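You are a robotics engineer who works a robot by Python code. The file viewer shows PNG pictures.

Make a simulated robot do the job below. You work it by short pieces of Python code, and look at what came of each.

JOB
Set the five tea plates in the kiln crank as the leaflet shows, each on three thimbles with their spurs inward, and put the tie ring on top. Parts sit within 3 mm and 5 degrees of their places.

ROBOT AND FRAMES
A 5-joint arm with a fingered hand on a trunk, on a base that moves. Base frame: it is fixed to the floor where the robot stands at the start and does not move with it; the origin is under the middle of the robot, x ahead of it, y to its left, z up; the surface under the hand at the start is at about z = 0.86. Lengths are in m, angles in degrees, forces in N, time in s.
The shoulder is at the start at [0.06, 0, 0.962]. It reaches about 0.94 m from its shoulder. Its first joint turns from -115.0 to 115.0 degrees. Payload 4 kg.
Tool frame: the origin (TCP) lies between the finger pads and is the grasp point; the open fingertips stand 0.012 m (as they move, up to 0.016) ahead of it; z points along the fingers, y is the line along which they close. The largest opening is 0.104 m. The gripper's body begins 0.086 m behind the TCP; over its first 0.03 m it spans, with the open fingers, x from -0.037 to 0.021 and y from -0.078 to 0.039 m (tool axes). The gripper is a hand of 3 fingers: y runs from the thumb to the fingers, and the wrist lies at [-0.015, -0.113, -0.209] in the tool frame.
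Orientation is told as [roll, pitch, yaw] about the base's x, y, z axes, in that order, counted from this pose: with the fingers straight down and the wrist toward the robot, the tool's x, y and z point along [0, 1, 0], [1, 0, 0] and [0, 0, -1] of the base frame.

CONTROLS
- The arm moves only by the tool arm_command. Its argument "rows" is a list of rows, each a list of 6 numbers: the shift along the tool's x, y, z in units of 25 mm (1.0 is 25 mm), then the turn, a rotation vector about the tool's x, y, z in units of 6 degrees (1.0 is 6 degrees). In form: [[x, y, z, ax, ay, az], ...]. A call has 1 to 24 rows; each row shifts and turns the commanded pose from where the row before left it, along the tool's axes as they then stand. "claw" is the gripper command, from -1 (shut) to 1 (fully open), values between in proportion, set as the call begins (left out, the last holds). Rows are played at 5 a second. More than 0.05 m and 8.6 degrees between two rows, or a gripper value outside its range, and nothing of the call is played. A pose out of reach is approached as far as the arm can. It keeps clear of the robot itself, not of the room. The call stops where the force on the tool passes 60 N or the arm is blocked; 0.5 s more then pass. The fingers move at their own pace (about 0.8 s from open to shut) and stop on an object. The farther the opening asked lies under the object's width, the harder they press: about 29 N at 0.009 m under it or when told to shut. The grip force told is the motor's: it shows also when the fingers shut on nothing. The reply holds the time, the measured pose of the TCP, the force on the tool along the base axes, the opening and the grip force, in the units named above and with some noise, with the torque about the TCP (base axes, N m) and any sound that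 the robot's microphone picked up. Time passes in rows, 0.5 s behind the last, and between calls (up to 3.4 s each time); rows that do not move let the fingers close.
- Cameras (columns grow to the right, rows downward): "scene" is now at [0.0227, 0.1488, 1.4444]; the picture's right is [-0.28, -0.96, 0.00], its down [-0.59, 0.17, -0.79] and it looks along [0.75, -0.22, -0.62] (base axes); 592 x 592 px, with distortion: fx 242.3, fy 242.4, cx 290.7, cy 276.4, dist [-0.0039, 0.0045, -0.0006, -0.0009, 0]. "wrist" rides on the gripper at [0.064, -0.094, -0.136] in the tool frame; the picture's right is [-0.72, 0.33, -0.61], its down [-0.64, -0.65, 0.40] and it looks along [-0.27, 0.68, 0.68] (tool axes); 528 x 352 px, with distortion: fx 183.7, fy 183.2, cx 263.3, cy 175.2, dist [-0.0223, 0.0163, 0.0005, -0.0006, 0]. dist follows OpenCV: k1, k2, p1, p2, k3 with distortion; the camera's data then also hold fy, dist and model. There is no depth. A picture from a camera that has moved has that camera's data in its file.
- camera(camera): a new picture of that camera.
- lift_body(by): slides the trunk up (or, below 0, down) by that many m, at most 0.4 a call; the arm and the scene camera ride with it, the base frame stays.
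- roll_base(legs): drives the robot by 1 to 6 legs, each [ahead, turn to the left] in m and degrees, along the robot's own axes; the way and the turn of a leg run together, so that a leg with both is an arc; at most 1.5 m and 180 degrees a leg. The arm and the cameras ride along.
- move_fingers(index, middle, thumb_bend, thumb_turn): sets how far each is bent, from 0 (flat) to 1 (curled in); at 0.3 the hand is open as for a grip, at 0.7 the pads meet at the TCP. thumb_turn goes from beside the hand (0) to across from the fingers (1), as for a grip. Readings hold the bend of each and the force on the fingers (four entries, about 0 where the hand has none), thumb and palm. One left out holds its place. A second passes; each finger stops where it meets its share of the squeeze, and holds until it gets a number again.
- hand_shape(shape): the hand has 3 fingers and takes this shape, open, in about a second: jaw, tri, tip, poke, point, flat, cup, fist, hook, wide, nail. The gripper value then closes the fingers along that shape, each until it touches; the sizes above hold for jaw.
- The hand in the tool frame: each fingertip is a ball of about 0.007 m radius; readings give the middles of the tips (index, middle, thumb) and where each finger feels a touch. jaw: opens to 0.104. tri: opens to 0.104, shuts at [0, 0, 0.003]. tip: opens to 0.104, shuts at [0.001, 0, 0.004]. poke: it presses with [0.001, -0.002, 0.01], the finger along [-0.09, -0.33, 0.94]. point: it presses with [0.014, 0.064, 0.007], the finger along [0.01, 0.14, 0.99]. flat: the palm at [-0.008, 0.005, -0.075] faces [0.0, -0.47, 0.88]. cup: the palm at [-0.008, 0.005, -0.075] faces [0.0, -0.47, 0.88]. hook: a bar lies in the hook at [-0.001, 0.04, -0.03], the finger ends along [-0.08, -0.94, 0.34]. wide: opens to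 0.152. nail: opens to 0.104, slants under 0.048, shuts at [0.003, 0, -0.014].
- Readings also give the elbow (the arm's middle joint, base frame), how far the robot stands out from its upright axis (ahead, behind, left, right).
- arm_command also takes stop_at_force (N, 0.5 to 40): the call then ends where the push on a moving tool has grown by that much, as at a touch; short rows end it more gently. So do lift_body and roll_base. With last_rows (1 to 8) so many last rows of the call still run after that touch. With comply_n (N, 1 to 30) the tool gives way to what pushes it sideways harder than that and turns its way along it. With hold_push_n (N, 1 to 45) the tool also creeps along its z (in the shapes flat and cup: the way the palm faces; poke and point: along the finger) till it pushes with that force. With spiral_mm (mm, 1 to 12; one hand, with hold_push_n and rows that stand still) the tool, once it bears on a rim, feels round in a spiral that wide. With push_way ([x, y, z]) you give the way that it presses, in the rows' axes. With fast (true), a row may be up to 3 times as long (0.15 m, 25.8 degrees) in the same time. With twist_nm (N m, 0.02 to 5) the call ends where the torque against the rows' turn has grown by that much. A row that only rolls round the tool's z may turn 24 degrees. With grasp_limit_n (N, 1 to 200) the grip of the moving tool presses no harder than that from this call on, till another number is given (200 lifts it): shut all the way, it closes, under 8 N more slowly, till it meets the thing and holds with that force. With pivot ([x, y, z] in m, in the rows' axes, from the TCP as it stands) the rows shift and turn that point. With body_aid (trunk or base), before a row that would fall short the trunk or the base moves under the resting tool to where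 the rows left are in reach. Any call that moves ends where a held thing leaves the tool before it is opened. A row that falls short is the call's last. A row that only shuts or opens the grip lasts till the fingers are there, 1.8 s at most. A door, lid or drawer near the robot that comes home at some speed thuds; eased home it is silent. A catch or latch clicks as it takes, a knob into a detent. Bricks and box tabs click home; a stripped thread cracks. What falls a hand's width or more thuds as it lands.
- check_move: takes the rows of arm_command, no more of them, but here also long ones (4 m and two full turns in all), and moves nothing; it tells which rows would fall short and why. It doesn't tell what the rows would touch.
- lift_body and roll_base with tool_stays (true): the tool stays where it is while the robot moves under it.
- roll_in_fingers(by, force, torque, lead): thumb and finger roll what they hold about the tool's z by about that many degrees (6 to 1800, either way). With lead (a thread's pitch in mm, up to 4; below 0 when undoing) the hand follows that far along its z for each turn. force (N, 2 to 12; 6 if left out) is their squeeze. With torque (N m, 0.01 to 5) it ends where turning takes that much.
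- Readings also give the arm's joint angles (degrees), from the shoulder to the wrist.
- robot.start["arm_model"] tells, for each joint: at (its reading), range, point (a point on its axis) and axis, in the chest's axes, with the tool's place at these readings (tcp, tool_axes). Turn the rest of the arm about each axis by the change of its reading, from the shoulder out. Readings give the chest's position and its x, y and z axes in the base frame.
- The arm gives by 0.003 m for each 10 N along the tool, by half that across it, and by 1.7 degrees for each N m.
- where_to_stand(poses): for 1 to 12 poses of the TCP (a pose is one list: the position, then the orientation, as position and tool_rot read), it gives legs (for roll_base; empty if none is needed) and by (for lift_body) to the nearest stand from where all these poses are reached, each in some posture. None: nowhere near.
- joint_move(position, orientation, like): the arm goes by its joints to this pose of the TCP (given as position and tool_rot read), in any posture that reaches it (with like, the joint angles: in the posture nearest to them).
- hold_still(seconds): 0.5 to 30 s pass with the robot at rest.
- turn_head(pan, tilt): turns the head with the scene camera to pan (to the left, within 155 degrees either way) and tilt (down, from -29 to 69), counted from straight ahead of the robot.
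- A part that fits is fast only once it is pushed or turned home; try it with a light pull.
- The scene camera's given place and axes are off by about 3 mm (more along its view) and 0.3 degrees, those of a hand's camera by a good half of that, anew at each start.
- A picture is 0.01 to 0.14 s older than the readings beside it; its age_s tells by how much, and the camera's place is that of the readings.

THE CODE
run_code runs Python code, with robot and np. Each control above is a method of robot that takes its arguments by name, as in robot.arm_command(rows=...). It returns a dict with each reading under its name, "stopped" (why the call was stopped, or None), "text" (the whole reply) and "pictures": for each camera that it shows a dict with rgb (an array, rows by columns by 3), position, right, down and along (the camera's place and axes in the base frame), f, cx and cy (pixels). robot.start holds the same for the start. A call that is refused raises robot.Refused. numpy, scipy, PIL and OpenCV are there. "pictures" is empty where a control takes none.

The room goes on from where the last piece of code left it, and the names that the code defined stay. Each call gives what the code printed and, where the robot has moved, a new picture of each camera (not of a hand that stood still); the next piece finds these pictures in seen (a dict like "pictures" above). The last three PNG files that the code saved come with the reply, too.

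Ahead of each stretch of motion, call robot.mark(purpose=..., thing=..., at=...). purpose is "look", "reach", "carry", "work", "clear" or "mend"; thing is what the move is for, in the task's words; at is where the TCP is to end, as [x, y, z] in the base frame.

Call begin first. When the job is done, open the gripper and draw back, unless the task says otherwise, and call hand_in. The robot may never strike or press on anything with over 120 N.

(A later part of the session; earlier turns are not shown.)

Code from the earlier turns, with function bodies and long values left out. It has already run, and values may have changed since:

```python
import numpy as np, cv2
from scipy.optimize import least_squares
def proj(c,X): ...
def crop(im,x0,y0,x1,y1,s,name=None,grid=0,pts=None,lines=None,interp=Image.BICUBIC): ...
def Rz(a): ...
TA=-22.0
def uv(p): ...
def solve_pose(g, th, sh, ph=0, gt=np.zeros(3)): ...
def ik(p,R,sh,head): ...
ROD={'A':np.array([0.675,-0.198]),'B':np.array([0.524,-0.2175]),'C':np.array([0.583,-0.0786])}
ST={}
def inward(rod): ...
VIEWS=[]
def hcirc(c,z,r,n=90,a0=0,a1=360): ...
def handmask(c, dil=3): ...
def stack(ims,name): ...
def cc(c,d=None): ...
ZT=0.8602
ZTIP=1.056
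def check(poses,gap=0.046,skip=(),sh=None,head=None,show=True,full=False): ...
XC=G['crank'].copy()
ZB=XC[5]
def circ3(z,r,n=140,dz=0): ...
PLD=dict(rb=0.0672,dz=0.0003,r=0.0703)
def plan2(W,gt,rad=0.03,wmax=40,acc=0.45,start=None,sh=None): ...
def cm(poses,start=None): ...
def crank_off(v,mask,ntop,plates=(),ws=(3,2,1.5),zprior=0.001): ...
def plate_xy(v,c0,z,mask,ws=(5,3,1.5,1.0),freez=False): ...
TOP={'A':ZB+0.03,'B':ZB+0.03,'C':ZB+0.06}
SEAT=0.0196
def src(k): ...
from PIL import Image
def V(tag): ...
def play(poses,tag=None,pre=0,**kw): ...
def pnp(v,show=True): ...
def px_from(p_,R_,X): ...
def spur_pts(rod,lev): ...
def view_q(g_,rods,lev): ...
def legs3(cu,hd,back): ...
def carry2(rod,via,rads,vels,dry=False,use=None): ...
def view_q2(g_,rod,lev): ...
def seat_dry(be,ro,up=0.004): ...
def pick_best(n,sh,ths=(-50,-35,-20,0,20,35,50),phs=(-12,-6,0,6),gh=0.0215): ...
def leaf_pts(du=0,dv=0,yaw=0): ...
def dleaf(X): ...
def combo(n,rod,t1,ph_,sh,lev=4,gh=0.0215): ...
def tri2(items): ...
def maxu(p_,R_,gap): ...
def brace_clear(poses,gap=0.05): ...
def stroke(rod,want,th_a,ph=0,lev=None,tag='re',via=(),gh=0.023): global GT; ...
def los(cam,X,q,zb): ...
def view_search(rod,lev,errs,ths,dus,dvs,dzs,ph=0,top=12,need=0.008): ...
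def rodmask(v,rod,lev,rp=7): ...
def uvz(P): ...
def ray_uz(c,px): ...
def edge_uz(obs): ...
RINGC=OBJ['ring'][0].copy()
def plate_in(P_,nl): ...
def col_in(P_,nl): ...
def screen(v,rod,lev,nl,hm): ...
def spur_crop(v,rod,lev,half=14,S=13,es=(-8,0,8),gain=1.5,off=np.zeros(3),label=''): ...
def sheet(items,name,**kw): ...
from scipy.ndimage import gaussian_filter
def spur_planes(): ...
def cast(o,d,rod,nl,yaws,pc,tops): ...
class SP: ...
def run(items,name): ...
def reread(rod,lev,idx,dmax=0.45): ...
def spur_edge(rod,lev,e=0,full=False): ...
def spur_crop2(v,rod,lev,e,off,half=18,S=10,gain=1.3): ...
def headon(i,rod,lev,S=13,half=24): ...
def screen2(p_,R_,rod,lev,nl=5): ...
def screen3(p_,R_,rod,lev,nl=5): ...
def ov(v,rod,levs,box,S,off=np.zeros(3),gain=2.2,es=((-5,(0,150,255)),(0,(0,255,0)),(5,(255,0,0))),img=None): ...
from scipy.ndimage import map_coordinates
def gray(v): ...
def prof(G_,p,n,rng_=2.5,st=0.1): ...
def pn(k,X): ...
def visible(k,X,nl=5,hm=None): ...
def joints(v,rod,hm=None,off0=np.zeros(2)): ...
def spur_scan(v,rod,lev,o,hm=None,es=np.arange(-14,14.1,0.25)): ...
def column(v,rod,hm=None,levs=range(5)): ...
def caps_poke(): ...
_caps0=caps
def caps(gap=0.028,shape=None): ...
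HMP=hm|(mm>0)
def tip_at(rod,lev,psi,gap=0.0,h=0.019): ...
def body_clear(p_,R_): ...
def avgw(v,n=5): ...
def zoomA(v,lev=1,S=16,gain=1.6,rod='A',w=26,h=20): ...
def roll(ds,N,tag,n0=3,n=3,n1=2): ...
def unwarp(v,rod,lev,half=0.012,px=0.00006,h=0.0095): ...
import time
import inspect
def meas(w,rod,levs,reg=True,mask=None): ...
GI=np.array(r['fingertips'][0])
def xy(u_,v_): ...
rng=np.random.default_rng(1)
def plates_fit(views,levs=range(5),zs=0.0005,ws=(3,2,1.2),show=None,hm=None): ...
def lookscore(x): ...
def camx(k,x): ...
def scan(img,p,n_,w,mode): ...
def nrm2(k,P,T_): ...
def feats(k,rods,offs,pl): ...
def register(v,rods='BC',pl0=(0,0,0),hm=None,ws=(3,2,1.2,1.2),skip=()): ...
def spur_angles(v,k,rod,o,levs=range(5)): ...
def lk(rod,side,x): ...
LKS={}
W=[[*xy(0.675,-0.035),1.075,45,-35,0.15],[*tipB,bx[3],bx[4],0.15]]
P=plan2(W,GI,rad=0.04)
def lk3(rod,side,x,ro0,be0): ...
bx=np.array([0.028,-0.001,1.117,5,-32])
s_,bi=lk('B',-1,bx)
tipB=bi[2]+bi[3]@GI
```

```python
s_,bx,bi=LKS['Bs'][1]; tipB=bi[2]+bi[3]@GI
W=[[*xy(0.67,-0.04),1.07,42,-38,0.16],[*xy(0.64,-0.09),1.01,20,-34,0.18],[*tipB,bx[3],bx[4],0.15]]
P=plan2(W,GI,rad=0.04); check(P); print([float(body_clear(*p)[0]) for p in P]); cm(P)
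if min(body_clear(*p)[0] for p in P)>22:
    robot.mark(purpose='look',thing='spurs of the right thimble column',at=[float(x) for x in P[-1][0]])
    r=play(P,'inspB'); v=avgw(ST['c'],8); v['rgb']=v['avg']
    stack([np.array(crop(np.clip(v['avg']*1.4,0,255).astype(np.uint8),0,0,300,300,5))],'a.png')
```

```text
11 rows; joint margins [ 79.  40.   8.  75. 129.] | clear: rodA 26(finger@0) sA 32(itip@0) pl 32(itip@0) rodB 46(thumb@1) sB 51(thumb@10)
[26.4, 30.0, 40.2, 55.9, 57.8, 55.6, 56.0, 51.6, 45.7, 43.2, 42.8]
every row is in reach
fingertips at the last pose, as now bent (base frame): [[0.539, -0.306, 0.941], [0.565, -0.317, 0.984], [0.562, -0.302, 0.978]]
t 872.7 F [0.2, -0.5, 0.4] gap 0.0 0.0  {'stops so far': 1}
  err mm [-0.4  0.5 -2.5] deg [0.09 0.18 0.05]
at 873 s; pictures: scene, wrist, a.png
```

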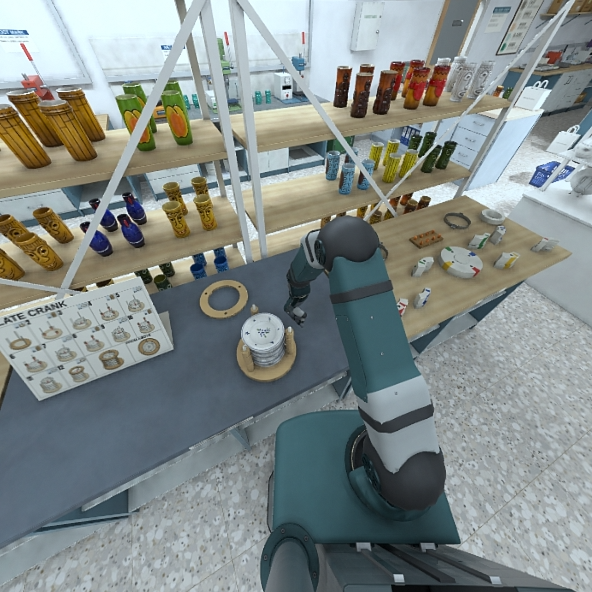

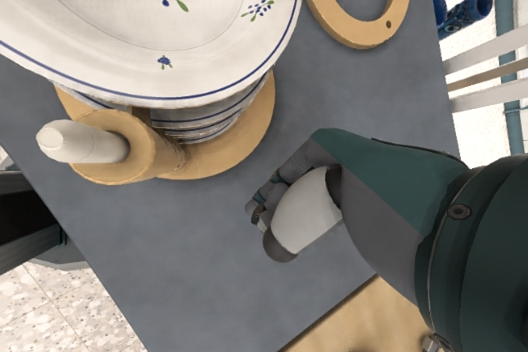

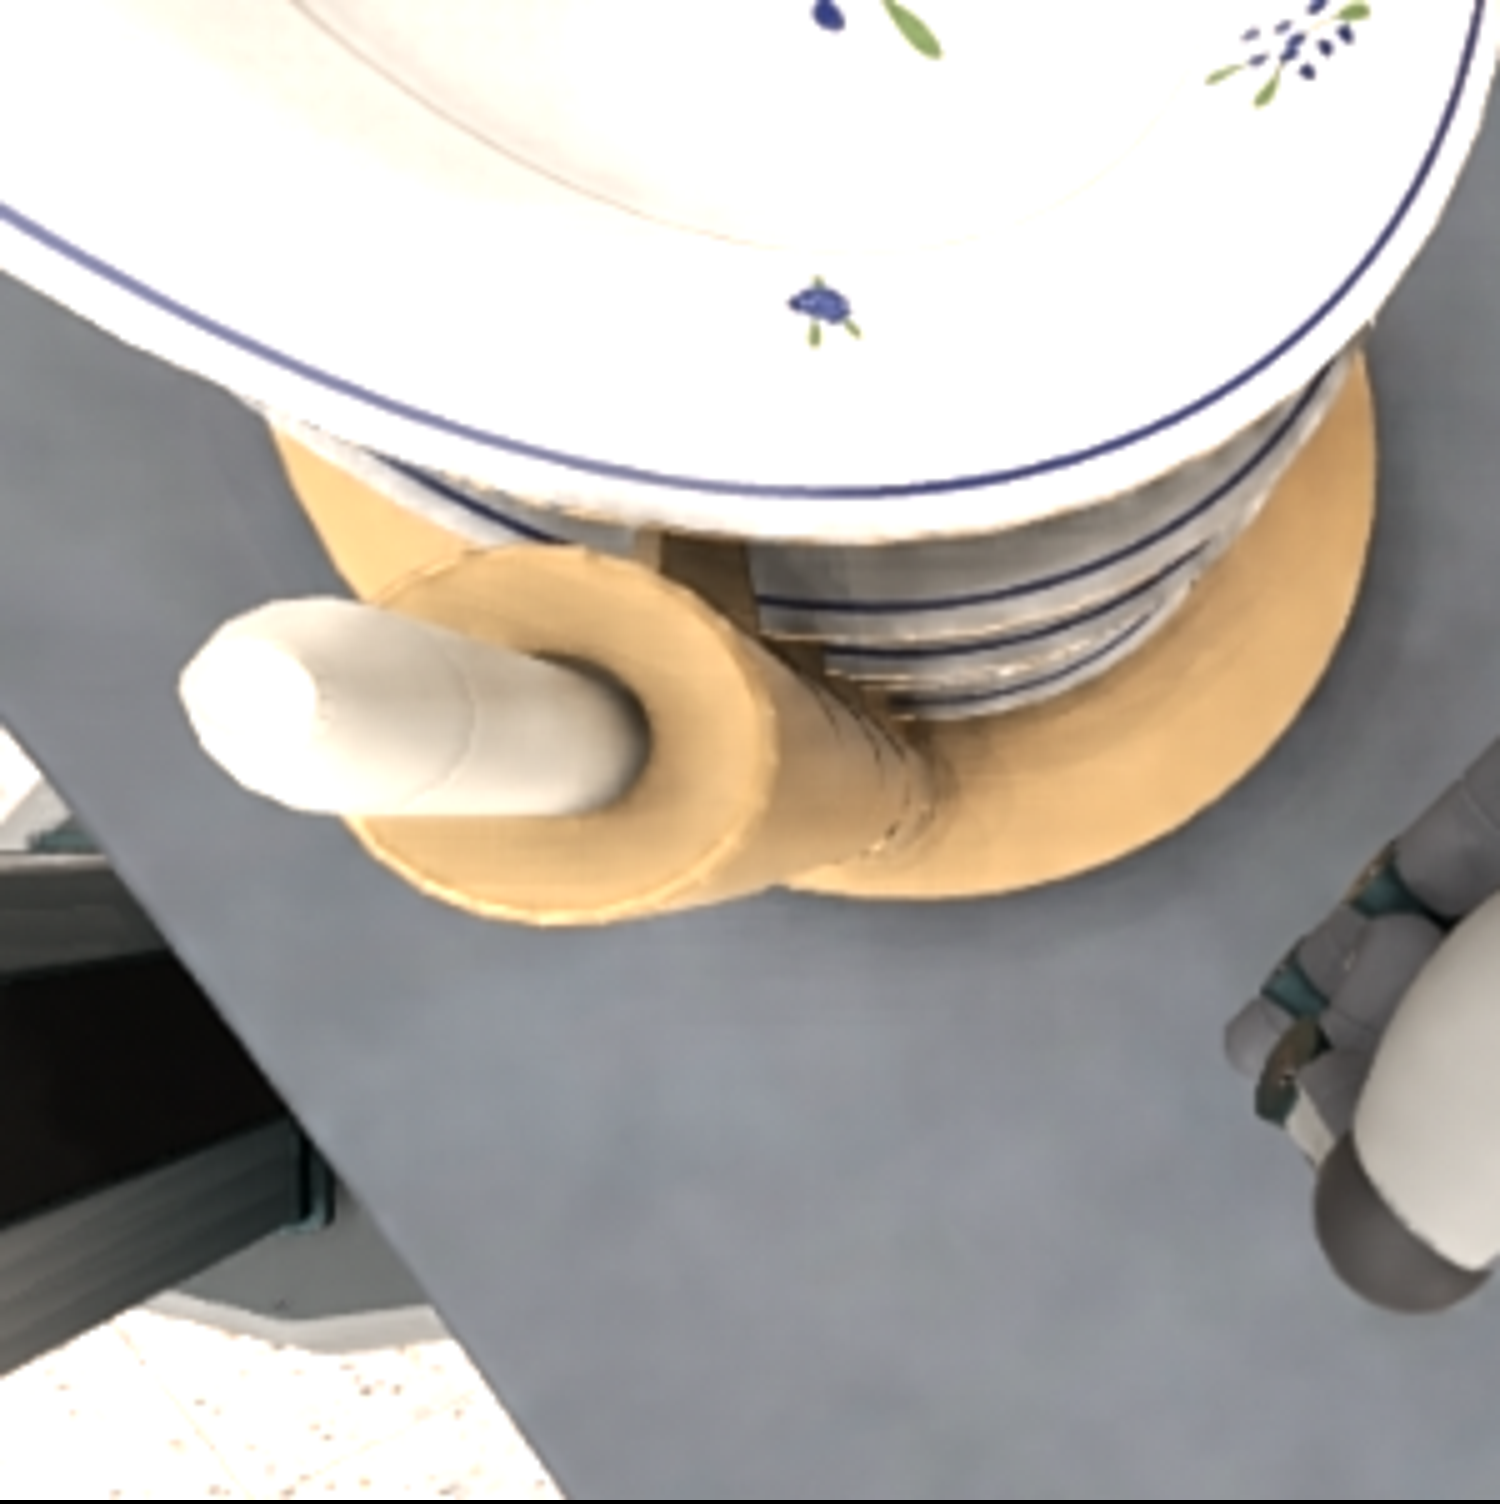

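```python
v=V('inspB'); v['hm']=HMP; v['use']=['ring']; v['mask']=HMP.copy(); pnp(v)
d,pc=crank_off(v,HMP,TOP,[ZB+0.03*l+SEAT+e for l in range(5) for e in (0,-0.005)],zprior=0.001)
for l in range(5):
    o=SP(v,'B',l,5).solve(); print('B',l,o[0][0].round(1),'+-',o[1][0].round(1),'off mm',(o[0][1:4]*1000).round(1),'res',round(o[2],1))
def topfit(v,rod,k=None,zt=ZB+0.1494):
    k=cc(v) if k is None else k; img=v['rgb'].astype(float); x=np.array([0,0,0.0126]); a=np.radians(np.arange(0,360,6)); cam=np.array(k['position']); a0=np.arctan2(*(cam[:2]-ROD[rod])[::-1])
    C=lambda x:np.c_[ROD[rod][0]+x[0]+x[2]*np.cos(a),ROD[rod][1]+x[1]+x[2]*np.sin(a),np.full(len(a),zt)]; T_=np.c_[-np.sin(a),np.cos(a),0*a]
    for w in (3,2,1.2):
        P=C(x); p,n_=nrm2(k,P,T_); e,s_=scan(img,p,n_,w,'edge'); dd=cam-P; dd/=np.linalg.norm(dd,axis=1)[:,None]; Q=P[:,None]+np.arange(0.001,0.04,0.001)[None,:,None]*dd[:,None]
        ok=(s_>8)&(np.cos(a-a0)<0.3)&~((np.hypot(Q[...,0]-ROD[rod][0],Q[...,1]-ROD[rod][1])<0.0062)&(Q[...,2]<ZTIP)).any(1)
        s=least_squares(lambda x:np.r_[((proj(k,C(x))-e)*n_).sum(1)[ok],(x[2]-0.0126)/0.0002],x,x_scale=1e-3,loss='soft_l1',f_scale=0.3); x=s.x
    print(rod,'top off uv',(uv(x[:2])*1000).round(2),'r',(x[2]*1000).round(2),ok.sum(),np.median(np.abs(s.fun)).round(2)); return x,e[ok]
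x,pts=topfit(v,'B')
def edges4(v,rod,l,off,k=None):
    k=cc(v) if k is None else k; img=v['rgb'].astype(float); org=np.r_[ROD[rod]+off,ZB+0.03*l]; es=np.arange(-12,12.01,0.25); out=[]
    for nm,E_ in (('L',np.array([[0.011,0.0056,0.007],[0.029,0.002,0.0124]])),('ridge',np.array([[0.011,0,0.017],[0.029,0,0.0167]])),('R',np.array([[0.011,-0.0056,0.007],[0.029,-0.002,0.0124]]))):
        X=E_[0]+np.linspace(0.1,0.6,30)[:,None]*(E_[1]-E_[0]); ok=visible(k,X@Rz(inward(rod)).T+org,5,HMP); ok[1:]&=ok[:-1].copy(); ok[:-1]&=ok[1:].copy()
        if ok.sum()<2: continue
        pr=np.array([np.mean([map_coordinates(img[...,c],proj(k,X[ok]@Rz(inward(rod)+e).T+org)[:,::-1].T,order=3,mode='nearest') for c in range(3)],1) for e in es])
        g=np.linalg.norm(pr[6:]-pr[:-6],axis=1); i=g.argmax(); out.append((nm,int(ok.sum()),float(es[3:-3][i]),round(float(g[i]))))
    print(rod,l,out)
for l in range(5): edges4(v,'B',l,x[:2])
Image.fromarray(ov(v,'B',range(5),(105,95,195,150),14,off=np.r_[x[:2],0],gain=1.8)).save('a.png')
```

```text
pnp [ 0.7  0.1 -0.7  2.3 -0.1 -0.1] [(108, 0.24)]
crank off mm [-0.   -0.01  0.03] {'A': 0, 'B': 45, 'C': 0, 'base': 26, 'disc': 0} med 0.05
B 0 -0.0 +- 1.6 off mm [-0.3  0.2 -0.1] res 2.8
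B 1 -0.3 +- 0.9 off mm [-0.5  0.7  0.6] res 3.0
B 2 5.0 +- 3.2 off mm [-0.4  0.4 -0.7] res 2.8
B 3 -2.3 +- 0.5 off mm [-0.4  0.1  0. ] res 3.1
B 4 -3.2 +- 0.3 off mm [-0.4 -0.7  1.1] res 3.4
B top off uv [ 0.7 -0. ] r 12.78 23 0.13
B 0 [('ridge', 6, 9.0, 9), ('R', 13, -1.25, 6)]
B 1 [('L', 2, -0.75, 19), ('ridge', 6, 7.5, 11), ('R', 14, 11.25, 5)]
B 2 [('L', 2, 0.0, 38), ('ridge', 6, 8.5, 24), ('R', 14, -3.5, 5)]
B 3 [('L', 3, -0.5, 45), ('ridge', 6, 7.0, 25), ('R', 15, -3.5, 11)]
B 4 [('L', 6, -8.0, 50), ('ridge', 8, -2.25, 49), ('R', 17, -2.5, 24)]
at 873 s; pictures: a.png
```

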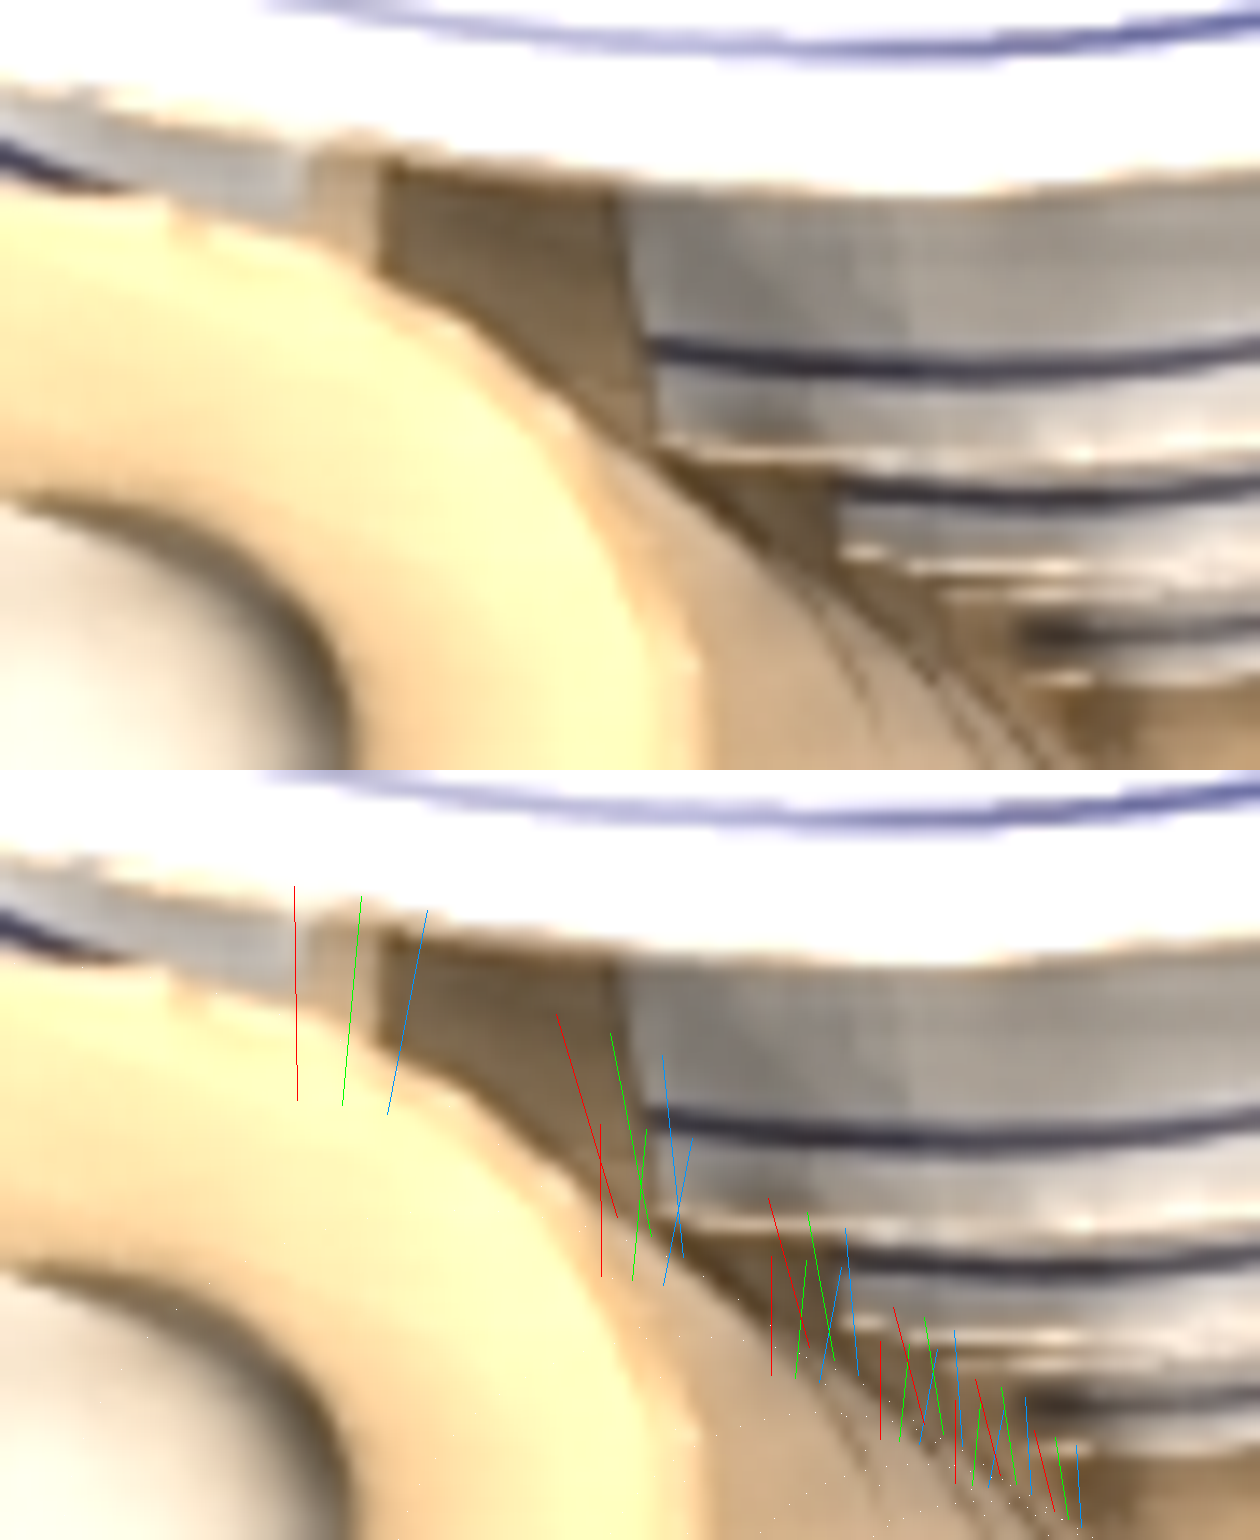

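```python
for vs in (['inspB'],['inspBC'],['inspB','offA2'],['inspB','offA2','inspBC']):
    print(vs); _=plates_fit([V(t) for t in vs],show='a.png' if len(vs)==2 else None)
```

```text
['inspB']
plate 1 off uv [0. 0.] dz 0.0 n [0] res 0.0 sd [100.  100.    0.5]
plate 2 off uv [0. 0.] dz 0.0 n [0] res 0.0 sd [100.  100.    0.5]
plate 3 off uv [0. 0.] dz 0.0 n [0] res 0.0 sd [100.  100.    0.5]
plate 4 off uv [0. 0.] dz 0.0 n [0] res 0.0 sd [100.  100.    0.5]
plate 5 off uv [0.1 2. ] dz -0.3 n [74] res 0.05 sd [0.12 0.09 0.41]
['inspBC']
plate 1 off uv [0. 0.] dz 0.0 n [0] res 0.0 sd [100.  100.    0.5]
plate 2 off uv [0. 0.] dz 0.0 n [0] res 0.0 sd [100.  100.    0.5]
plate 3 off uv [0. 0.] dz 0.0 n [0] res 0.0 sd [100.  100.    0.5]
plate 4 off uv [0. 0.] dz 0.0 n [0] res 0.0 sd [100.  100.    0.5]
plate 5 off uv [-0.8  2.2] dz 0.8 n [141] res 0.06 sd [0.08 0.07 0.16]
['inspB', 'offA2']
plate 1 off uv [-0.5 -1.4] dz -0.0 n [0, 5] res 0.03 sd [ 7.84 13.55  0.5 ]
plate 2 off uv [-2.2  1.3] dz -0.0 n [0, 24] res 0.03 sd [0.83 1.07 0.5 ]
plate 3 off uv [-0.4 -1.6] dz 0.0 n [0, 22] res 0.05 sd [0.88 1.02 0.5 ]
plate 4 off uv [-1.2 -1.2] dz 0.1 n [3, 21] res 0.1 sd [1.   0.75 0.64]
plate 5 off uv [-0.3  1.8] dz 0.6 n [73, 98] res 0.22 sd [0.12 0.08 0.14]
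['inspB', 'offA2', 'inspBC']
plate 1 off uv [-0.5 -1.4] dz -0.0 n [0, 5, 0] res 0.03 sd [ 7.84 13.55  0.5 ]
plate 2 off uv [-2.2  1.3] dz -0.0 n [0, 24, 0] res 0.03 sd [0.83 1.07 0.5 ]
plate 3 off uv [-0.4 -1.6] dz 0.0 n [0, 22, 0] res 0.05 sd [0.88 1.02 0.5 ]
plate 4 off uv [-1.2 -1.2] dz 0.1 n [3, 21, 0] res 0.1 sd [1.   0.75 0.64]
plate 5 off uv [-0.6  2. ] dz 0.5 n [73, 97, 141] res 0.37 sd [0.07 0.09 0.11]
at 873 s; pictures: none, as the robot has not moved
```

```python
def blue_scan(img,p,n_,w,hw):
    ts=np.arange(-w-hw,w+hw+0.01,0.1); Q=p[:,None]+ts[None,:,None]*n_[:,None]
    g=map_coordinates(np.log(img[...,:2].mean(2)+5),[Q[...,1],Q[...,0]],order=3,mode='nearest'); g=gaussian_filter(g,(0,max(1,hw*3))); m=int(round(hw*10))
    sc_=np.minimum(g[:,:-2*m],g[:,2*m:])*0.5+(g[:,:-2*m]+g[:,2*m:])*0.25-g[:,m:-m]; i=sc_.argmax(1); ok=(i>0)&(i<sc_.shape[1]-1); e=p+ts[m:-m][i][:,None]*n_
    col=np.stack([map_coordinates(img[...,c],[e[:,1],e[:,0]],order=1,mode='nearest') for c in range(3)],1)
    return e,ok&(sc_.max(1)>0.12)&(col[:,2]>col[:,0]*0.97)
def plates_fit(views,init,zs=0.0003,show=None,ks=None,dz0=0.0):
    Y={l:np.r_[XC[:2]+xy(*(np.array(init[l])/1000)),ZB+0.03*l+SEAT+dz0,0,0] for l in range(5)}; allp=[[] for w in views]; ks=ks or [cc(w) for w in views]
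    for l in range(4,-1,-1):
        z0=ZB+0.03*l+SEAT+dz0; y=Y[l]
        for w_ in (2.0,1.5,1.0):
            obs=[]
            for w,k in zip(views,ks):
                P,T_=circ3(y,PLD['rb'],n=300); p,n_=nrm2(k,P,T_); cam=np.array(k['position']); dd=cam-P; D=np.linalg.norm(dd,axis=1); dd/=D[:,None]
                ok=(p[:,0]>4)&(p[:,0]<523)&(p[:,1]>4)&(p[:,1]<347)&(dd@np.array(k['along'])<-0.4); m=w.get('hm',HMP); ok[ok]&=~m[p[ok,1].astype(int),p[ok,0].astype(int)]
                for l2 in range(l+1,5):
                    for dz in (0,-0.002):
                        Q=P+dd*((Y[l2][2]+dz-P[:,2])/dd[:,2])[:,None]; ok&=np.linalg.norm(Q[:,:2]-Y[l2][:2],axis=1)>0.0703+0.0012
                tt=np.arange(0.002,0.2,0.001); P_=P[:,None]+tt[None,:,None]*dd[:,None]
                for rod,q in ROD.items():
                    rr=np.hypot(P_[...,0]-q[0],P_[...,1]-q[1]); ok&=~((rr<0.014)&(P_[...,2]<ZB+0.152)|(rr<0.0065)&(P_[...,2]<ZTIP)).any(1)
                    if l<4:
                        a=np.radians(inward(rod)); q2=q+0.017*np.array([np.cos(a),np.sin(a)]); ok&=~((np.hypot(P_[...,0]-q2[0],P_[...,1]-q2[1])<0.007)&(P_[...,2]>z0+0.015)&(P_[...,2]<ZB+0.14)).any(1)
                if w.get('ringon'): r_=np.hypot(P_[...,0]-XC[0],P_[...,1]-XC[1]); ok&=~((r_>0.068)&(r_<0.105)&(P_[...,2]>ZB+0.149)&(P_[...,2]<ZB+0.163)).any(1)
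                hw=float(np.clip(0.0012*184/np.median(D[ok])*0.9,1.2,3)) if ok.any() else 1.5
                e,ok2=blue_scan(w['rgb'].astype(float),p,n_,w_,round(hw,1)); obs.append((k,e,n_,ok&ok2))
            def f_(x): return np.r_[np.concatenate([((proj(k,circ3(np.r_[x,0,0],PLD['rb'],n=300)[0])-e)*n_).sum(1)[ok]*min(1,np.sqrt(30/max(ok.sum(),1))) for k,e,n_,ok in obs]),(x[2]-z0)/zs*1.0,(x[:2]-y[:2])*30]
            s=least_squares(f_,y[:3],x_scale=.001,loss='soft_l1',f_scale=0.3*w_); y[:3]=s.x
        cov=np.linalg.inv(s.jac.T@s.jac); off=uv(y[:2]-XC[:2])*1000
        print('plate',l+1,'off uv',off.round(1),'dz',round((y[2]-z0)*1000,1),'n',[int(o[3].sum()) for o in obs],'res',np.median(np.abs(s.fun)).round(2),'sd',(np.sqrt(np.diag(cov))*1000).round(2))
        for a_,o in zip(allp,obs): a_+=list(o[1][o[3]])
    if show: stack([np.array(crop(np.clip(w['rgb']*1.4,0,255),0,0,330,352,3,pts=a_)) for w,a_ in zip(views,allp)],show)
    return Y
INIT={0:(-0.5,-1),1:(-2,1.4),2:(-0.3,-1.5),3:(-1,-1.3),4:(-0.5,2)}
for vs in (['inspB'],['inspBC'],['offA2'],['inspB','offA2'],['inspB','offA2','inspBC']):
    print(vs); _=plates_fit([V(t) for t in vs],INIT,show='a.png' if len(vs)==3 else None)
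```

```text
['inspB']
plate 5 off uv [0.  1.9] dz -0.1 n [92] res 0.06 sd [0.16 0.12 0.4 ]
plate 4 off uv [ 0. -1.] dz -0.0 n [52] res 0.0 sd [0.3  0.16 0.3 ]
plate 3 off uv [ 0.5 -1.2] dz 0.0 n [19] res 0.08 sd [1.04 0.67 0.3 ]
plate 2 off uv [-2.   1.4] dz 0.0 n [0] res 0.0 sd [33.33 33.33  0.3 ]
plate 1 off uv [-0.5 -1. ] dz 0.0 n [0] res 0.0 sd [33.33 33.33  0.3 ]
['inspBC']
plate 5 off uv [-0.7  2.2] dz 0.8 n [166] res 0.03 sd [0.17 0.15 0.38]
plate 4 off uv [-0.4 -0.9] dz 0.1 n [83] res 0.06 sd [0.15 0.17 0.44]
plate 3 off uv [ 0.3 -1.3] dz 0.0 n [25] res 0.01 sd [0.12 0.14 0.3 ]
plate 2 off uv [-1.7  2.3] dz -0.0 n [13] res 0.0 sd [1.89 0.62 0.3 ]
plate 1 off uv [-0.5 -1. ] dz 0.0 n [0] res 0.0 sd [33.33 33.33  0.3 ]
['offA2']
plate 5 off uv [-1.   1.7] dz 0.1 n [121] res 0.0 sd [0.29 0.19 0.22]
plate 4 off uv [-1.4 -1.4] dz -0.0 n [15] res 0.05 sd [1.95 1.22 0.3 ]
plate 3 off uv [-0.  -1.8] dz 0.0 n [11] res 0.09 sd [2.89 1.68 0.3 ]
plate 2 off uv [-1.8  1. ] dz -0.0 n [3] res 0.0 sd [18.06 16.96  0.3 ]
plate 1 off uv [-0.5 -1. ] dz 0.0 n [0] res 0.0 sd [33.33 33.33  0.3 ]
['inspB', 'offA2']
plate 5 off uv [-0.3  1.8] dz 0.5 n [87, 120] res 0.11 sd [0.15 0.11 0.17]
plate 4 off uv [-0.2 -1.2] dz 1.2 n [52, 14] res 0.06 sd [0.35 0.19 0.78]
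plate 3 off uv [ 0.8 -1.4] dz 0.1 n [18, 11] res 0.24 sd [1.09 0.67 0.62]
plate 2 off uv [-1.8  1. ] dz -0.0 n [0, 3] res 0.0 sd [18.06 16.96  0.3 ]
plate 1 off uv [-0.5 -1. ] dz 0.0 n [0, 0] res 0.0 sd [33.33 33.33  0.3 ]
['inspB', 'offA2', 'inspBC']
plate 5 off uv [-0.5  1.9] dz 0.4 n [82, 120, 166] res 0.13 sd [0.09 0.1  0.13]
plate 4 off uv [-0.5 -1. ] dz 0.2 n [51, 15, 84] res 0.11 sd [0.19 0.1  0.53]
plate 3 off uv [ 0.3 -1.3] dz 0.1 n [19, 10, 25] res 0.1 sd [0.15 0.12 0.51]
plate 2 off uv [-2.7  1.5] dz 0.0 n [0, 3, 12] res 0.11 sd [0.75 0.27 0.3 ]
plate 1 off uv [-0.5 -1. ] dz 0.0 n [0, 0, 0] res 0.0 sd [33.33 33.33  0.3 ]
at 873 s; pictures: none, as the robot has not moved
```

```python
tags=[w.get('tag') for w in VIEWS]; i0=[i for i,t in enumerate(tags) if t and 'P2' in t]; print(i0[0],i0[-1])
print([(i,t,VIEWS[i].get('lev')) for i,t in enumerate(tags) if i>=i0[0]-22 and i<i0[-1]+45])
```

```text
154 169
[(132, 'seatB', 2), (133, 'relB2', 2), (134, 'outB2', 2), (135, 'reB', 2), (136, 'outB2b', 2), (137, 'nose1', 2), (138, 'nose1', 2), (139, 'hovM3', 2), (140, 'atM3', 2), (141, 'gripM3', 2), (142, 'upM3', 2), (143, 'stA2', 2), (144, 'overA', 2), (145, 'pivA', 2), (146, 'seatA', 2), (147, 'relA2', 2), (148, 'outA2', 2), (149, 'reA', 2), (150, 'regripA', 2), (151, 'turnA', 2), (152, 'relA2', 2), (153, 'outA2b', 2), (154, 'hovP2', 2), (155, 'wideP2', 2), (156, 'atP2', 2), (157, 'spanP2', 2), (158, 'edgeP2', 2), (159, 'freeP2', 2), (160, 'preP2', 2), (161, 'thP2', 2), (162, 'rimP2', 2), (163, 'gP2', 2), (164, 'upP2', 2), (165, 'overP2', 2), (166, 'lowP2', 2), (167, 'seatP', 2), (168, 'easeP2a', 2), (169, 'ctrP2', 2), (170, 'p3low', 2), (171, 'out3', 3), (172, 'hovL1', 3), (173, 'hovL1b', 3), (174, 'atL1', 3), (175, 'gripL1', 3), (176, 'overB', 3), (177, 'pivB',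 3), (178, 'seatB', 3), (179, 'relB3', 3), (180, 'exB3', 3), (181, 'rideT4', 3), (182, 'hovT4', 3), (183, 'atT4', 3), (184, 'gripT4', 3), (185, 'overC', 3), (186, 'pivC', 3), (187, 'seatC', 3), (188, 'relC3', 3), (189, 'exC3', 3), (190, 'reB', 3), (191, 'regripB', 3), (192, 'turnB', 3), (193, 'relB3', 3), (194, 'exB3b', 3), (195, 'rideL5', 3), (196, 'hovL5', 3), (197, 'atL5', 3), (198, 'gripL5', 3), (199, 'overA', 3), (200, 'pivA', 3), (201, 'seatA', 3), (202, 'relA3', 3), (203, 'reA3', 3), (204, 'regripA3', 3), (205, 'turnA3', 3), (206, 'relA3', 3), (207, 'exA3', 3), (208, 'reA3b', 3), (209, 'regripA3b', 3), (210, 'turnA3b', 3), (211, 'relA3', 3), (212, 'exA3b', 3), (213, 'reA', 3)]
at 873 s; pictures: none, as the robot has not moved
```

```python
import io,contextlib
out=[]; shp=ST['shape']
for i,w in enumerate(VIEWS):
    if w.get('lev')!=2 or i>164 or 'rgb' not in w: continue
    try:
        k=cc(w); C_=hcirc(XC[:2],ZB+0.03+SEAT,0.067,24,0,360)[0]; dd=C_-np.array(k['position'])
        if (dd@np.array(k['along'])/np.linalg.norm(dd,axis=1)).min()<0.45: continue
        p=proj(k,C_); ins=(p[:,0]>0)&(p[:,0]<527)&(p[:,1]>0)&(p[:,1]<351)
        if ins.mean()<0.6: continue
        ST['shape']='tip'; hm=handmask(w,3); ST['shape']=shp
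        if (~hm[p[ins,1].astype(int),p[ins,0].astype(int)]).sum()<11: continue
        with contextlib.redirect_stdout(io.StringIO()) as so:
            d,pc=crank_off(w,hm,{r_:ZB+0.092 for r_ in 'ABC'},[ZB+0.03*l+SEAT+e for l in range(2) for e in (0,-0.005)],zprior=0.0005)
            y,q_,pts=plate_xy(w,XC[:2]+d[:2]+xy(-0.0015,0.0015),ZB+0.03+SEAT+d[2],hm,ws=(3,1.5,1.0),freez=True)
        off=uv(y[:2]-XC[:2]-d[:2])*1000; print(i,w['tag'],'cam',uvz(k['position']).round(2),'off',off.round(1),'dz',round((y[2]-ZB-0.03-SEAT-d[2])*1000,1),q_,so.getvalue().strip()[:110]); out.append(off)
    except Exception as e: print(i,repr(e)[:60])
ST['shape']=shp; print(np.median(out,0),np.std(out,0))
```

```text
114 outP3 cam [0.47 0.14 1.15] off [-1.   0.8] dz -0.6 (106, 86, np.float64(0.081)) crank off mm [ 0.19 -0.43  0.18] {'A': 42, 'B': 0, 'C': 48, 'base': 29, 'disc': 0} med 0.15
119 overC cam [0.4  0.16 1.16] off [-0.8  0.6] dz -0.7 (59, 82, np.float64(0.053)) crank off mm [-0.02  0.06  0.16] {'A': 8, 'B': 35, 'C': 46, 'base': 24, 'disc': 0} med 0.1
123 outC2 cam [0.54 0.16 1.24] off [-1.3  0.7] dz -1.0 (82, 65, np.float64(0.054)) crank off mm [-0.06  0.2   0.11] {'A': 0, 'B': 0, 'C': 48, 'base': 35, 'disc': 0} med 0.06
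129 turnB2 cam [0.5  0.05 1.25] off [-1.4  1.3] dz -0.7 (85, 58, np.float64(0.059)) crank off mm [-0.47  0.53 -0.17] {'A': 48, 'B': 45, 'C': 0, 'base': 43, 'disc': 0} med 0.1
130 overB cam [0.49 0.07 1.23] off [-1.2  1.4] dz -0.7 (98, 75, np.float64(0.051)) crank off mm [-0.1   0.03 -0.02] {'A': 48, 'B': 5, 'C': 0, 'base': 41, 'disc': 0} med 0.08
131 pivB cam [0.42 0.09 1.06] off [-1.  1.] dz 0.2 (74, 65, np.float64(0.044)) crank off mm [ 0.01 -0.01  0.2 ] {'A': 41, 'B': 25, 'C': 37, 'base': 6, 'disc': 0} med 0.11
132 seatB cam [0.43 0.09 0.99] off [-1.1  1. ] dz 0.1 (82, 58, np.float64(0.098)) crank off mm [ 0.49 -0.01  0.43] {'A': 0, 'B': 5, 'C': 46, 'base': 6, 'disc': 21} med 0.19
133 relB2 cam [0.42 0.09 0.99] off [-1.   0.9] dz -0.3 (79, 60, np.float64(0.08)) crank off mm [ 0.45 -0.19  0.23] {'A': 0, 'B': 4, 'C': 47, 'base': 6, 'disc': 24} med 0.17
134 outB2 cam [0.53 0.11 1.22] off [-1.5  1. ] dz -1.0 (135, 87, np.float64(0.049)) crank off mm [-0.01 -0.   -0.09] {'A': 48, 'B': 31, 'C': 48, 'base': 90, 'disc': 0} med 0.1
135 reB cam [0.51 0.07 1.11] off [-1.9  1.3] dz 0.2 (117, 88, np.float64(0.029)) crank off mm [ 0.07 -0.03 -0.1 ] {'A': 47, 'B': 29, 'C': 0, 'base': 23, 'disc': 0} med 0.11
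148 outA2 cam [0.65 0.17 1.24] off [-2.3  0.4] dz -0.8 (83, 65, np.float64(0.057)) crank off mm [0.08 0.08 0.61] {'A': 0, 'B': 24, 'C': 0, 'base': 30, 'disc': 0} med 0.08
[-1.24    0.9649] [0.4171 0.3149]
at 873 s; pictures: none, as the robot has not moved
```

```python
seen_=set(); D_=[]
for w in VIEWS:
    lg=w.get('log')
    if not isinstance(lg,dict) or 'bend' not in lg: continue
    if max(lg['finger forces'])>0.6: continue
    key=(lg.get('shape'),tuple(np.round(np.array(lg['bend'])/0.02).astype(int)))
    if key in seen_: continue
    seen_.add(key); D_.append((lg.get('shape'),lg['bend'],lg['fingertips'],lg['finger_gap'],w['tag']))
for d_ in sorted(D_,key=lambda d:(str(d[0]),d[1][0])): print(d_)
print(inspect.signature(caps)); 
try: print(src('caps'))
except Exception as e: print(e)
for th in (-50,-45,-30,0,3,10):
    p_,R_,yw,al=solve_pose(np.r_[RINGC[:2],ZT+0.008],th,ST['sh'],0,np.array([0.003,0,0.003])); q=ik(p_,R_,ST['sh'],ST['head']); print(th,'yaw',round(yw-TA,1),'al',round(al,1),'x axis z',R_[2,0].round(3),np.round(q['q']))
```

```text
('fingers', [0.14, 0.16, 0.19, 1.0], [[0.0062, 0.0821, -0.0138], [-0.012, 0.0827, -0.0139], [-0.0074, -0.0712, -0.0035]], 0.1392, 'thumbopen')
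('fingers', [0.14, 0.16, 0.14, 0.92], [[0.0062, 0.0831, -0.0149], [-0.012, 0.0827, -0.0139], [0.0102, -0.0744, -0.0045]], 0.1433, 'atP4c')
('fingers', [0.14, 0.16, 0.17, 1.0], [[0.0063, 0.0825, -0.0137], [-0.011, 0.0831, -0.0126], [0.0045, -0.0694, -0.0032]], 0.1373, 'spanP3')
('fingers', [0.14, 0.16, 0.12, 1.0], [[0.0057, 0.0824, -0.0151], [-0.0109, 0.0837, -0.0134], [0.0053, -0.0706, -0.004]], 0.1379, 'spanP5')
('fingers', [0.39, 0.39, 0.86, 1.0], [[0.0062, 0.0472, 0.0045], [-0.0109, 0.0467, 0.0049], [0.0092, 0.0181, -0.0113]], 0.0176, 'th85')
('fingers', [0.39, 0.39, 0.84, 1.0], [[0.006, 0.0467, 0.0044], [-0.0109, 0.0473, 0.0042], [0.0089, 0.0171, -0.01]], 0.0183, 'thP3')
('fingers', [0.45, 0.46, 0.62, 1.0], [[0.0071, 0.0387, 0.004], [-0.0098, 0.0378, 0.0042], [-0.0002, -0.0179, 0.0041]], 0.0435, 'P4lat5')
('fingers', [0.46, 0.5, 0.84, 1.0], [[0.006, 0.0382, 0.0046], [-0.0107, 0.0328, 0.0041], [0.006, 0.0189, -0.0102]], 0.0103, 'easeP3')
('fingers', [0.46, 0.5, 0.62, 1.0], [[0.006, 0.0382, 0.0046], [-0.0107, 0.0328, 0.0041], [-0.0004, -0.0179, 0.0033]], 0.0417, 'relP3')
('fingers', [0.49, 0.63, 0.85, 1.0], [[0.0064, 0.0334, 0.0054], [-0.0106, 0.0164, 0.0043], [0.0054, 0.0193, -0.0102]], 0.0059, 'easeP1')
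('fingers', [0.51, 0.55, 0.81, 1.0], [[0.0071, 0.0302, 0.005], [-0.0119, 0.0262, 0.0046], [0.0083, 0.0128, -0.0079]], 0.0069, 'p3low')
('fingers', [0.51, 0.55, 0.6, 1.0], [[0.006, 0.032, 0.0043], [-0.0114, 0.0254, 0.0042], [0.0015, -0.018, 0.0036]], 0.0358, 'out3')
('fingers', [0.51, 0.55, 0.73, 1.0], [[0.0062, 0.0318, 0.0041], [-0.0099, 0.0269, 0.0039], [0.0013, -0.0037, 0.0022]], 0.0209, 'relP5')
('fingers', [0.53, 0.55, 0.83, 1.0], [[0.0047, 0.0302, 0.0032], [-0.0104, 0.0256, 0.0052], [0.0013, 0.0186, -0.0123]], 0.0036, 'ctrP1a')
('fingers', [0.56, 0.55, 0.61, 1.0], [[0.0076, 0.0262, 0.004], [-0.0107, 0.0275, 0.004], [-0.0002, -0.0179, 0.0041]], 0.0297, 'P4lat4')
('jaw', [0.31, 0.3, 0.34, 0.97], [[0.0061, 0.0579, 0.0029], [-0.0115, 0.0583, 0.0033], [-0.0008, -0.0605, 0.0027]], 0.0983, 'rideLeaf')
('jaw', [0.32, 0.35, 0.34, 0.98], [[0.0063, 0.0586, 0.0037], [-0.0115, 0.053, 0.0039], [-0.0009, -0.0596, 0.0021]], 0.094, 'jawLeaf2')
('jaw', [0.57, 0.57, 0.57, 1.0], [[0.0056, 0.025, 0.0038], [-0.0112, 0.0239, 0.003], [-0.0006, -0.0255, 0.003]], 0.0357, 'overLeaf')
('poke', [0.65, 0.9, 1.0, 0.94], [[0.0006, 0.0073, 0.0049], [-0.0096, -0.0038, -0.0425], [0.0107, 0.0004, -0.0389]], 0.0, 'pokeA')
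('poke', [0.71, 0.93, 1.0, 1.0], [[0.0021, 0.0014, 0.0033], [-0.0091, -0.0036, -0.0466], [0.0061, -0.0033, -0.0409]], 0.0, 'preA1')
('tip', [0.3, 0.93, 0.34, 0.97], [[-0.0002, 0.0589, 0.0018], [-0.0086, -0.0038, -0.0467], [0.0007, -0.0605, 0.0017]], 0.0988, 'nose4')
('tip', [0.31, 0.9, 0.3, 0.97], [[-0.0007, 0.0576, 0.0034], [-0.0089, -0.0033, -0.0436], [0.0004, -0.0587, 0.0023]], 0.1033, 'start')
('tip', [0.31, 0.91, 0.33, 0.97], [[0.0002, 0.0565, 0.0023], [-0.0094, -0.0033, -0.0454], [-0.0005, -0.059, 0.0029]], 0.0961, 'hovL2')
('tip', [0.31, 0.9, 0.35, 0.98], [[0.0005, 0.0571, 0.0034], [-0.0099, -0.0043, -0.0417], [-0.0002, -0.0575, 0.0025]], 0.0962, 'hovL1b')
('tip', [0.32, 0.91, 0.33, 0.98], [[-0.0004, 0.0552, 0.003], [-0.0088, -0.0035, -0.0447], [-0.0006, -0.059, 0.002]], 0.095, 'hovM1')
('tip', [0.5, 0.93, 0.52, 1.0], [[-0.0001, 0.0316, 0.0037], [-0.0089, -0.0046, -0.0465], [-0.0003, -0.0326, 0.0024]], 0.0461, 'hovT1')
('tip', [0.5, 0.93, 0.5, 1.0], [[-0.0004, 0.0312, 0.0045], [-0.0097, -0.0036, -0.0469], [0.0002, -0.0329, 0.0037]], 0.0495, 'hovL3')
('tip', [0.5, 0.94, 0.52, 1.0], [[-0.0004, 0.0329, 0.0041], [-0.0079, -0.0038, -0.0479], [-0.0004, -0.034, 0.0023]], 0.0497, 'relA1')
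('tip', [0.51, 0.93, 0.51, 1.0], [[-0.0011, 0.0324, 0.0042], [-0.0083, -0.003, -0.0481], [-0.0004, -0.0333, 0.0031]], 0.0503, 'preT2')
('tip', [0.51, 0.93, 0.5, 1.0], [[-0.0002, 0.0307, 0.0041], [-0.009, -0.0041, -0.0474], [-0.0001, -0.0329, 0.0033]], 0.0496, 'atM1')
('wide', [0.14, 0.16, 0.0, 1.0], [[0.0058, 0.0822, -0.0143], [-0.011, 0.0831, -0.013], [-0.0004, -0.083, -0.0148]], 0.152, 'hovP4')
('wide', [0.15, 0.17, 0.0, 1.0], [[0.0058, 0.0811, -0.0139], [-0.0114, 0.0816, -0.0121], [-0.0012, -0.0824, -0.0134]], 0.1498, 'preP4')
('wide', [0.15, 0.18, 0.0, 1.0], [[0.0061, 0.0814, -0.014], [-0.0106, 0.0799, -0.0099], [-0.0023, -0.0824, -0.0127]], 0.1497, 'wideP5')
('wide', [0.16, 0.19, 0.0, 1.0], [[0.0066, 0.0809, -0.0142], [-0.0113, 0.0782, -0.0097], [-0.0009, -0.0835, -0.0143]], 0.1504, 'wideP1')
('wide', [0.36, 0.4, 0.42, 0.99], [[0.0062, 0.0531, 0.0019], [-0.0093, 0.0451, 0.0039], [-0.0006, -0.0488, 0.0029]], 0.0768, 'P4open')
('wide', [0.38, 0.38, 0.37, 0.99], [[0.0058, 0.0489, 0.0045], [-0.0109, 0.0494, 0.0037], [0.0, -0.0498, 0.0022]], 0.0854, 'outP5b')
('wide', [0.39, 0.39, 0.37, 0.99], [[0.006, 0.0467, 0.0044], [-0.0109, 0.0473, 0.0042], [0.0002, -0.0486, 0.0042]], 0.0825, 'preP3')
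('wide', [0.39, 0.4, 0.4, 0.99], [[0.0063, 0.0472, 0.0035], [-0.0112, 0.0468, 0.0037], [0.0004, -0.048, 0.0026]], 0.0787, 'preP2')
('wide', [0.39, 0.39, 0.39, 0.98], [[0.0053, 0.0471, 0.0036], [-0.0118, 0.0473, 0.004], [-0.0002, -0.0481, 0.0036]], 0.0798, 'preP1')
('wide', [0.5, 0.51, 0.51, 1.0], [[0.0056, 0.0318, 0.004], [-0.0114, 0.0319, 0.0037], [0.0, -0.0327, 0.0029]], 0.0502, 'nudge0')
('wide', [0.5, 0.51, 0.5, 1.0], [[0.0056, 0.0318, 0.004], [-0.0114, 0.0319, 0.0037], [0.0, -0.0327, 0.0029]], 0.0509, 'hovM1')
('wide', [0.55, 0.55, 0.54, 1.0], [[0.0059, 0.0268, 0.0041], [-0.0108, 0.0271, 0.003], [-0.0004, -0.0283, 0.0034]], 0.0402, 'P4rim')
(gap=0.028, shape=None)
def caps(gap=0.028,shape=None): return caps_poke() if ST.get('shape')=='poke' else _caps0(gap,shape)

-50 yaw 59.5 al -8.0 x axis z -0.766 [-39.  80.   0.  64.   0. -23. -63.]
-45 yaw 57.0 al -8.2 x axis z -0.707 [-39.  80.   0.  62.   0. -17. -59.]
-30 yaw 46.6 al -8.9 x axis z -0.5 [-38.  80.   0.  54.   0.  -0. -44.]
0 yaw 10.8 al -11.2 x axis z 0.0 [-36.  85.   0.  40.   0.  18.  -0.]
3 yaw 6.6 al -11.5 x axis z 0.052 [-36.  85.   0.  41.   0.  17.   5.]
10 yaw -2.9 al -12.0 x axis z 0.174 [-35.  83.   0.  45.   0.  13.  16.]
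at 873 s; pictures: none, as the robot has not moved
```

```python
for g_ in (0.085,0.104,0.112):
    for c_ in _caps0(g_,'wide'): print(g_,[np.round(x,4).tolist() if not isinstance(x,str) else x for x in c_])
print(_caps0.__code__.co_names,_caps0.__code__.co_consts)
ims=[np.array(crop(np.clip(V(t)['rgb']*1.5,0,255),100,0,528,352,2)) for t in ('outP5b','rideLeaf','thumbopen','hovP4')]
Image.fromarray(np.vstack([np.hstack(ims[:2]),np.hstack(ims[2:])])).save('a.png')
```

```text
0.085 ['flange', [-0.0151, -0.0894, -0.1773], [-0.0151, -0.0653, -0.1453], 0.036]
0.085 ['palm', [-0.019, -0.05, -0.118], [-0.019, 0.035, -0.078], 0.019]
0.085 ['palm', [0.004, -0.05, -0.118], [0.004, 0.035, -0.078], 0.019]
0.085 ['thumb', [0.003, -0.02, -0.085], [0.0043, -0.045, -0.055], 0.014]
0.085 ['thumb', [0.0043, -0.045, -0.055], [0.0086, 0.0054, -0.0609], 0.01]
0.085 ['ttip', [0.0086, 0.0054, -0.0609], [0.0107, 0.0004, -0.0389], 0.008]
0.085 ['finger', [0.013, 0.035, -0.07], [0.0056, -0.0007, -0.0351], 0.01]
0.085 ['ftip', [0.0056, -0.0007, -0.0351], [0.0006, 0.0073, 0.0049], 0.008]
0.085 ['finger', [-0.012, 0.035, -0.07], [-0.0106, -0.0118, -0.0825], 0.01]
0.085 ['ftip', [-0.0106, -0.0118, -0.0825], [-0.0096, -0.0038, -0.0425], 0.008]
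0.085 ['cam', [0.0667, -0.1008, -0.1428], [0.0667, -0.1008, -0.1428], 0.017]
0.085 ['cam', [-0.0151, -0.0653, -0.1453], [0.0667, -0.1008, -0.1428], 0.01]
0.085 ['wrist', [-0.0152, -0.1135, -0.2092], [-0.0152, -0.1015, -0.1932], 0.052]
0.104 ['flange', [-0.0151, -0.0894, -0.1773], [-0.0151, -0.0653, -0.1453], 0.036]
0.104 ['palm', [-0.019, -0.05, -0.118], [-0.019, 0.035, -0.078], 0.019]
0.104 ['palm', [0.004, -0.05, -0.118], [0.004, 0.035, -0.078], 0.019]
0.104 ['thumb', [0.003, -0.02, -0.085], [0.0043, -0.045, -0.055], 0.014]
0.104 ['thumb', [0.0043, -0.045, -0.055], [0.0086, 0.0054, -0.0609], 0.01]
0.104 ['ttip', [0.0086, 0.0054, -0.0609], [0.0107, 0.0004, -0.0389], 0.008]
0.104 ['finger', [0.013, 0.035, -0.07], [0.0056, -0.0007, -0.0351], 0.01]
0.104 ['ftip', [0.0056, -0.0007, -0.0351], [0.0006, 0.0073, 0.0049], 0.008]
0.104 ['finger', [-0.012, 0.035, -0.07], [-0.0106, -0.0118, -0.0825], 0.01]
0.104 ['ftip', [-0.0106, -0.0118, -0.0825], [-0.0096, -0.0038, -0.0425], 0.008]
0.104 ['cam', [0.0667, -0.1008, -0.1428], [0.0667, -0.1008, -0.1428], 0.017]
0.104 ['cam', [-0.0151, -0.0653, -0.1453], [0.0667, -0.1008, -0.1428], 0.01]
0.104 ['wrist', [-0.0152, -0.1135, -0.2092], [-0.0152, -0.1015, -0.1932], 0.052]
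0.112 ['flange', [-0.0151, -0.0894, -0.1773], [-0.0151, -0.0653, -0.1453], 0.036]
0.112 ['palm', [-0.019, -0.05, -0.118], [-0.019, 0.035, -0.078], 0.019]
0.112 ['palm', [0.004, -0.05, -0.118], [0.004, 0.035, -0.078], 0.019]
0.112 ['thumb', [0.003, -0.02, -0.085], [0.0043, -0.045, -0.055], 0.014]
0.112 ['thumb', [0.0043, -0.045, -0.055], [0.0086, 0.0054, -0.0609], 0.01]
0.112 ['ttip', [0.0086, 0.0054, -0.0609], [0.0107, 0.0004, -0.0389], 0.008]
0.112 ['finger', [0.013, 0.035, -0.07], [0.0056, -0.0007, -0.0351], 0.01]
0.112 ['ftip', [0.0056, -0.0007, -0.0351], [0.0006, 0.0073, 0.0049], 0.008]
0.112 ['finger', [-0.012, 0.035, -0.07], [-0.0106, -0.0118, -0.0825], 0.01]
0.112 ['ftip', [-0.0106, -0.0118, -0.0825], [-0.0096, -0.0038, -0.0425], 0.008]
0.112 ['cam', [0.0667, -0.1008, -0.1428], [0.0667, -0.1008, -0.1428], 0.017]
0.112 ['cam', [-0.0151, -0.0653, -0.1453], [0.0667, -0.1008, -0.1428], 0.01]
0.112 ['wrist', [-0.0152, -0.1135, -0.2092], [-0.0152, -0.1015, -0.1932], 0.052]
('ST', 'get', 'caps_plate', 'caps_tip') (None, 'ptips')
at 873 s; pictures: a.png
```

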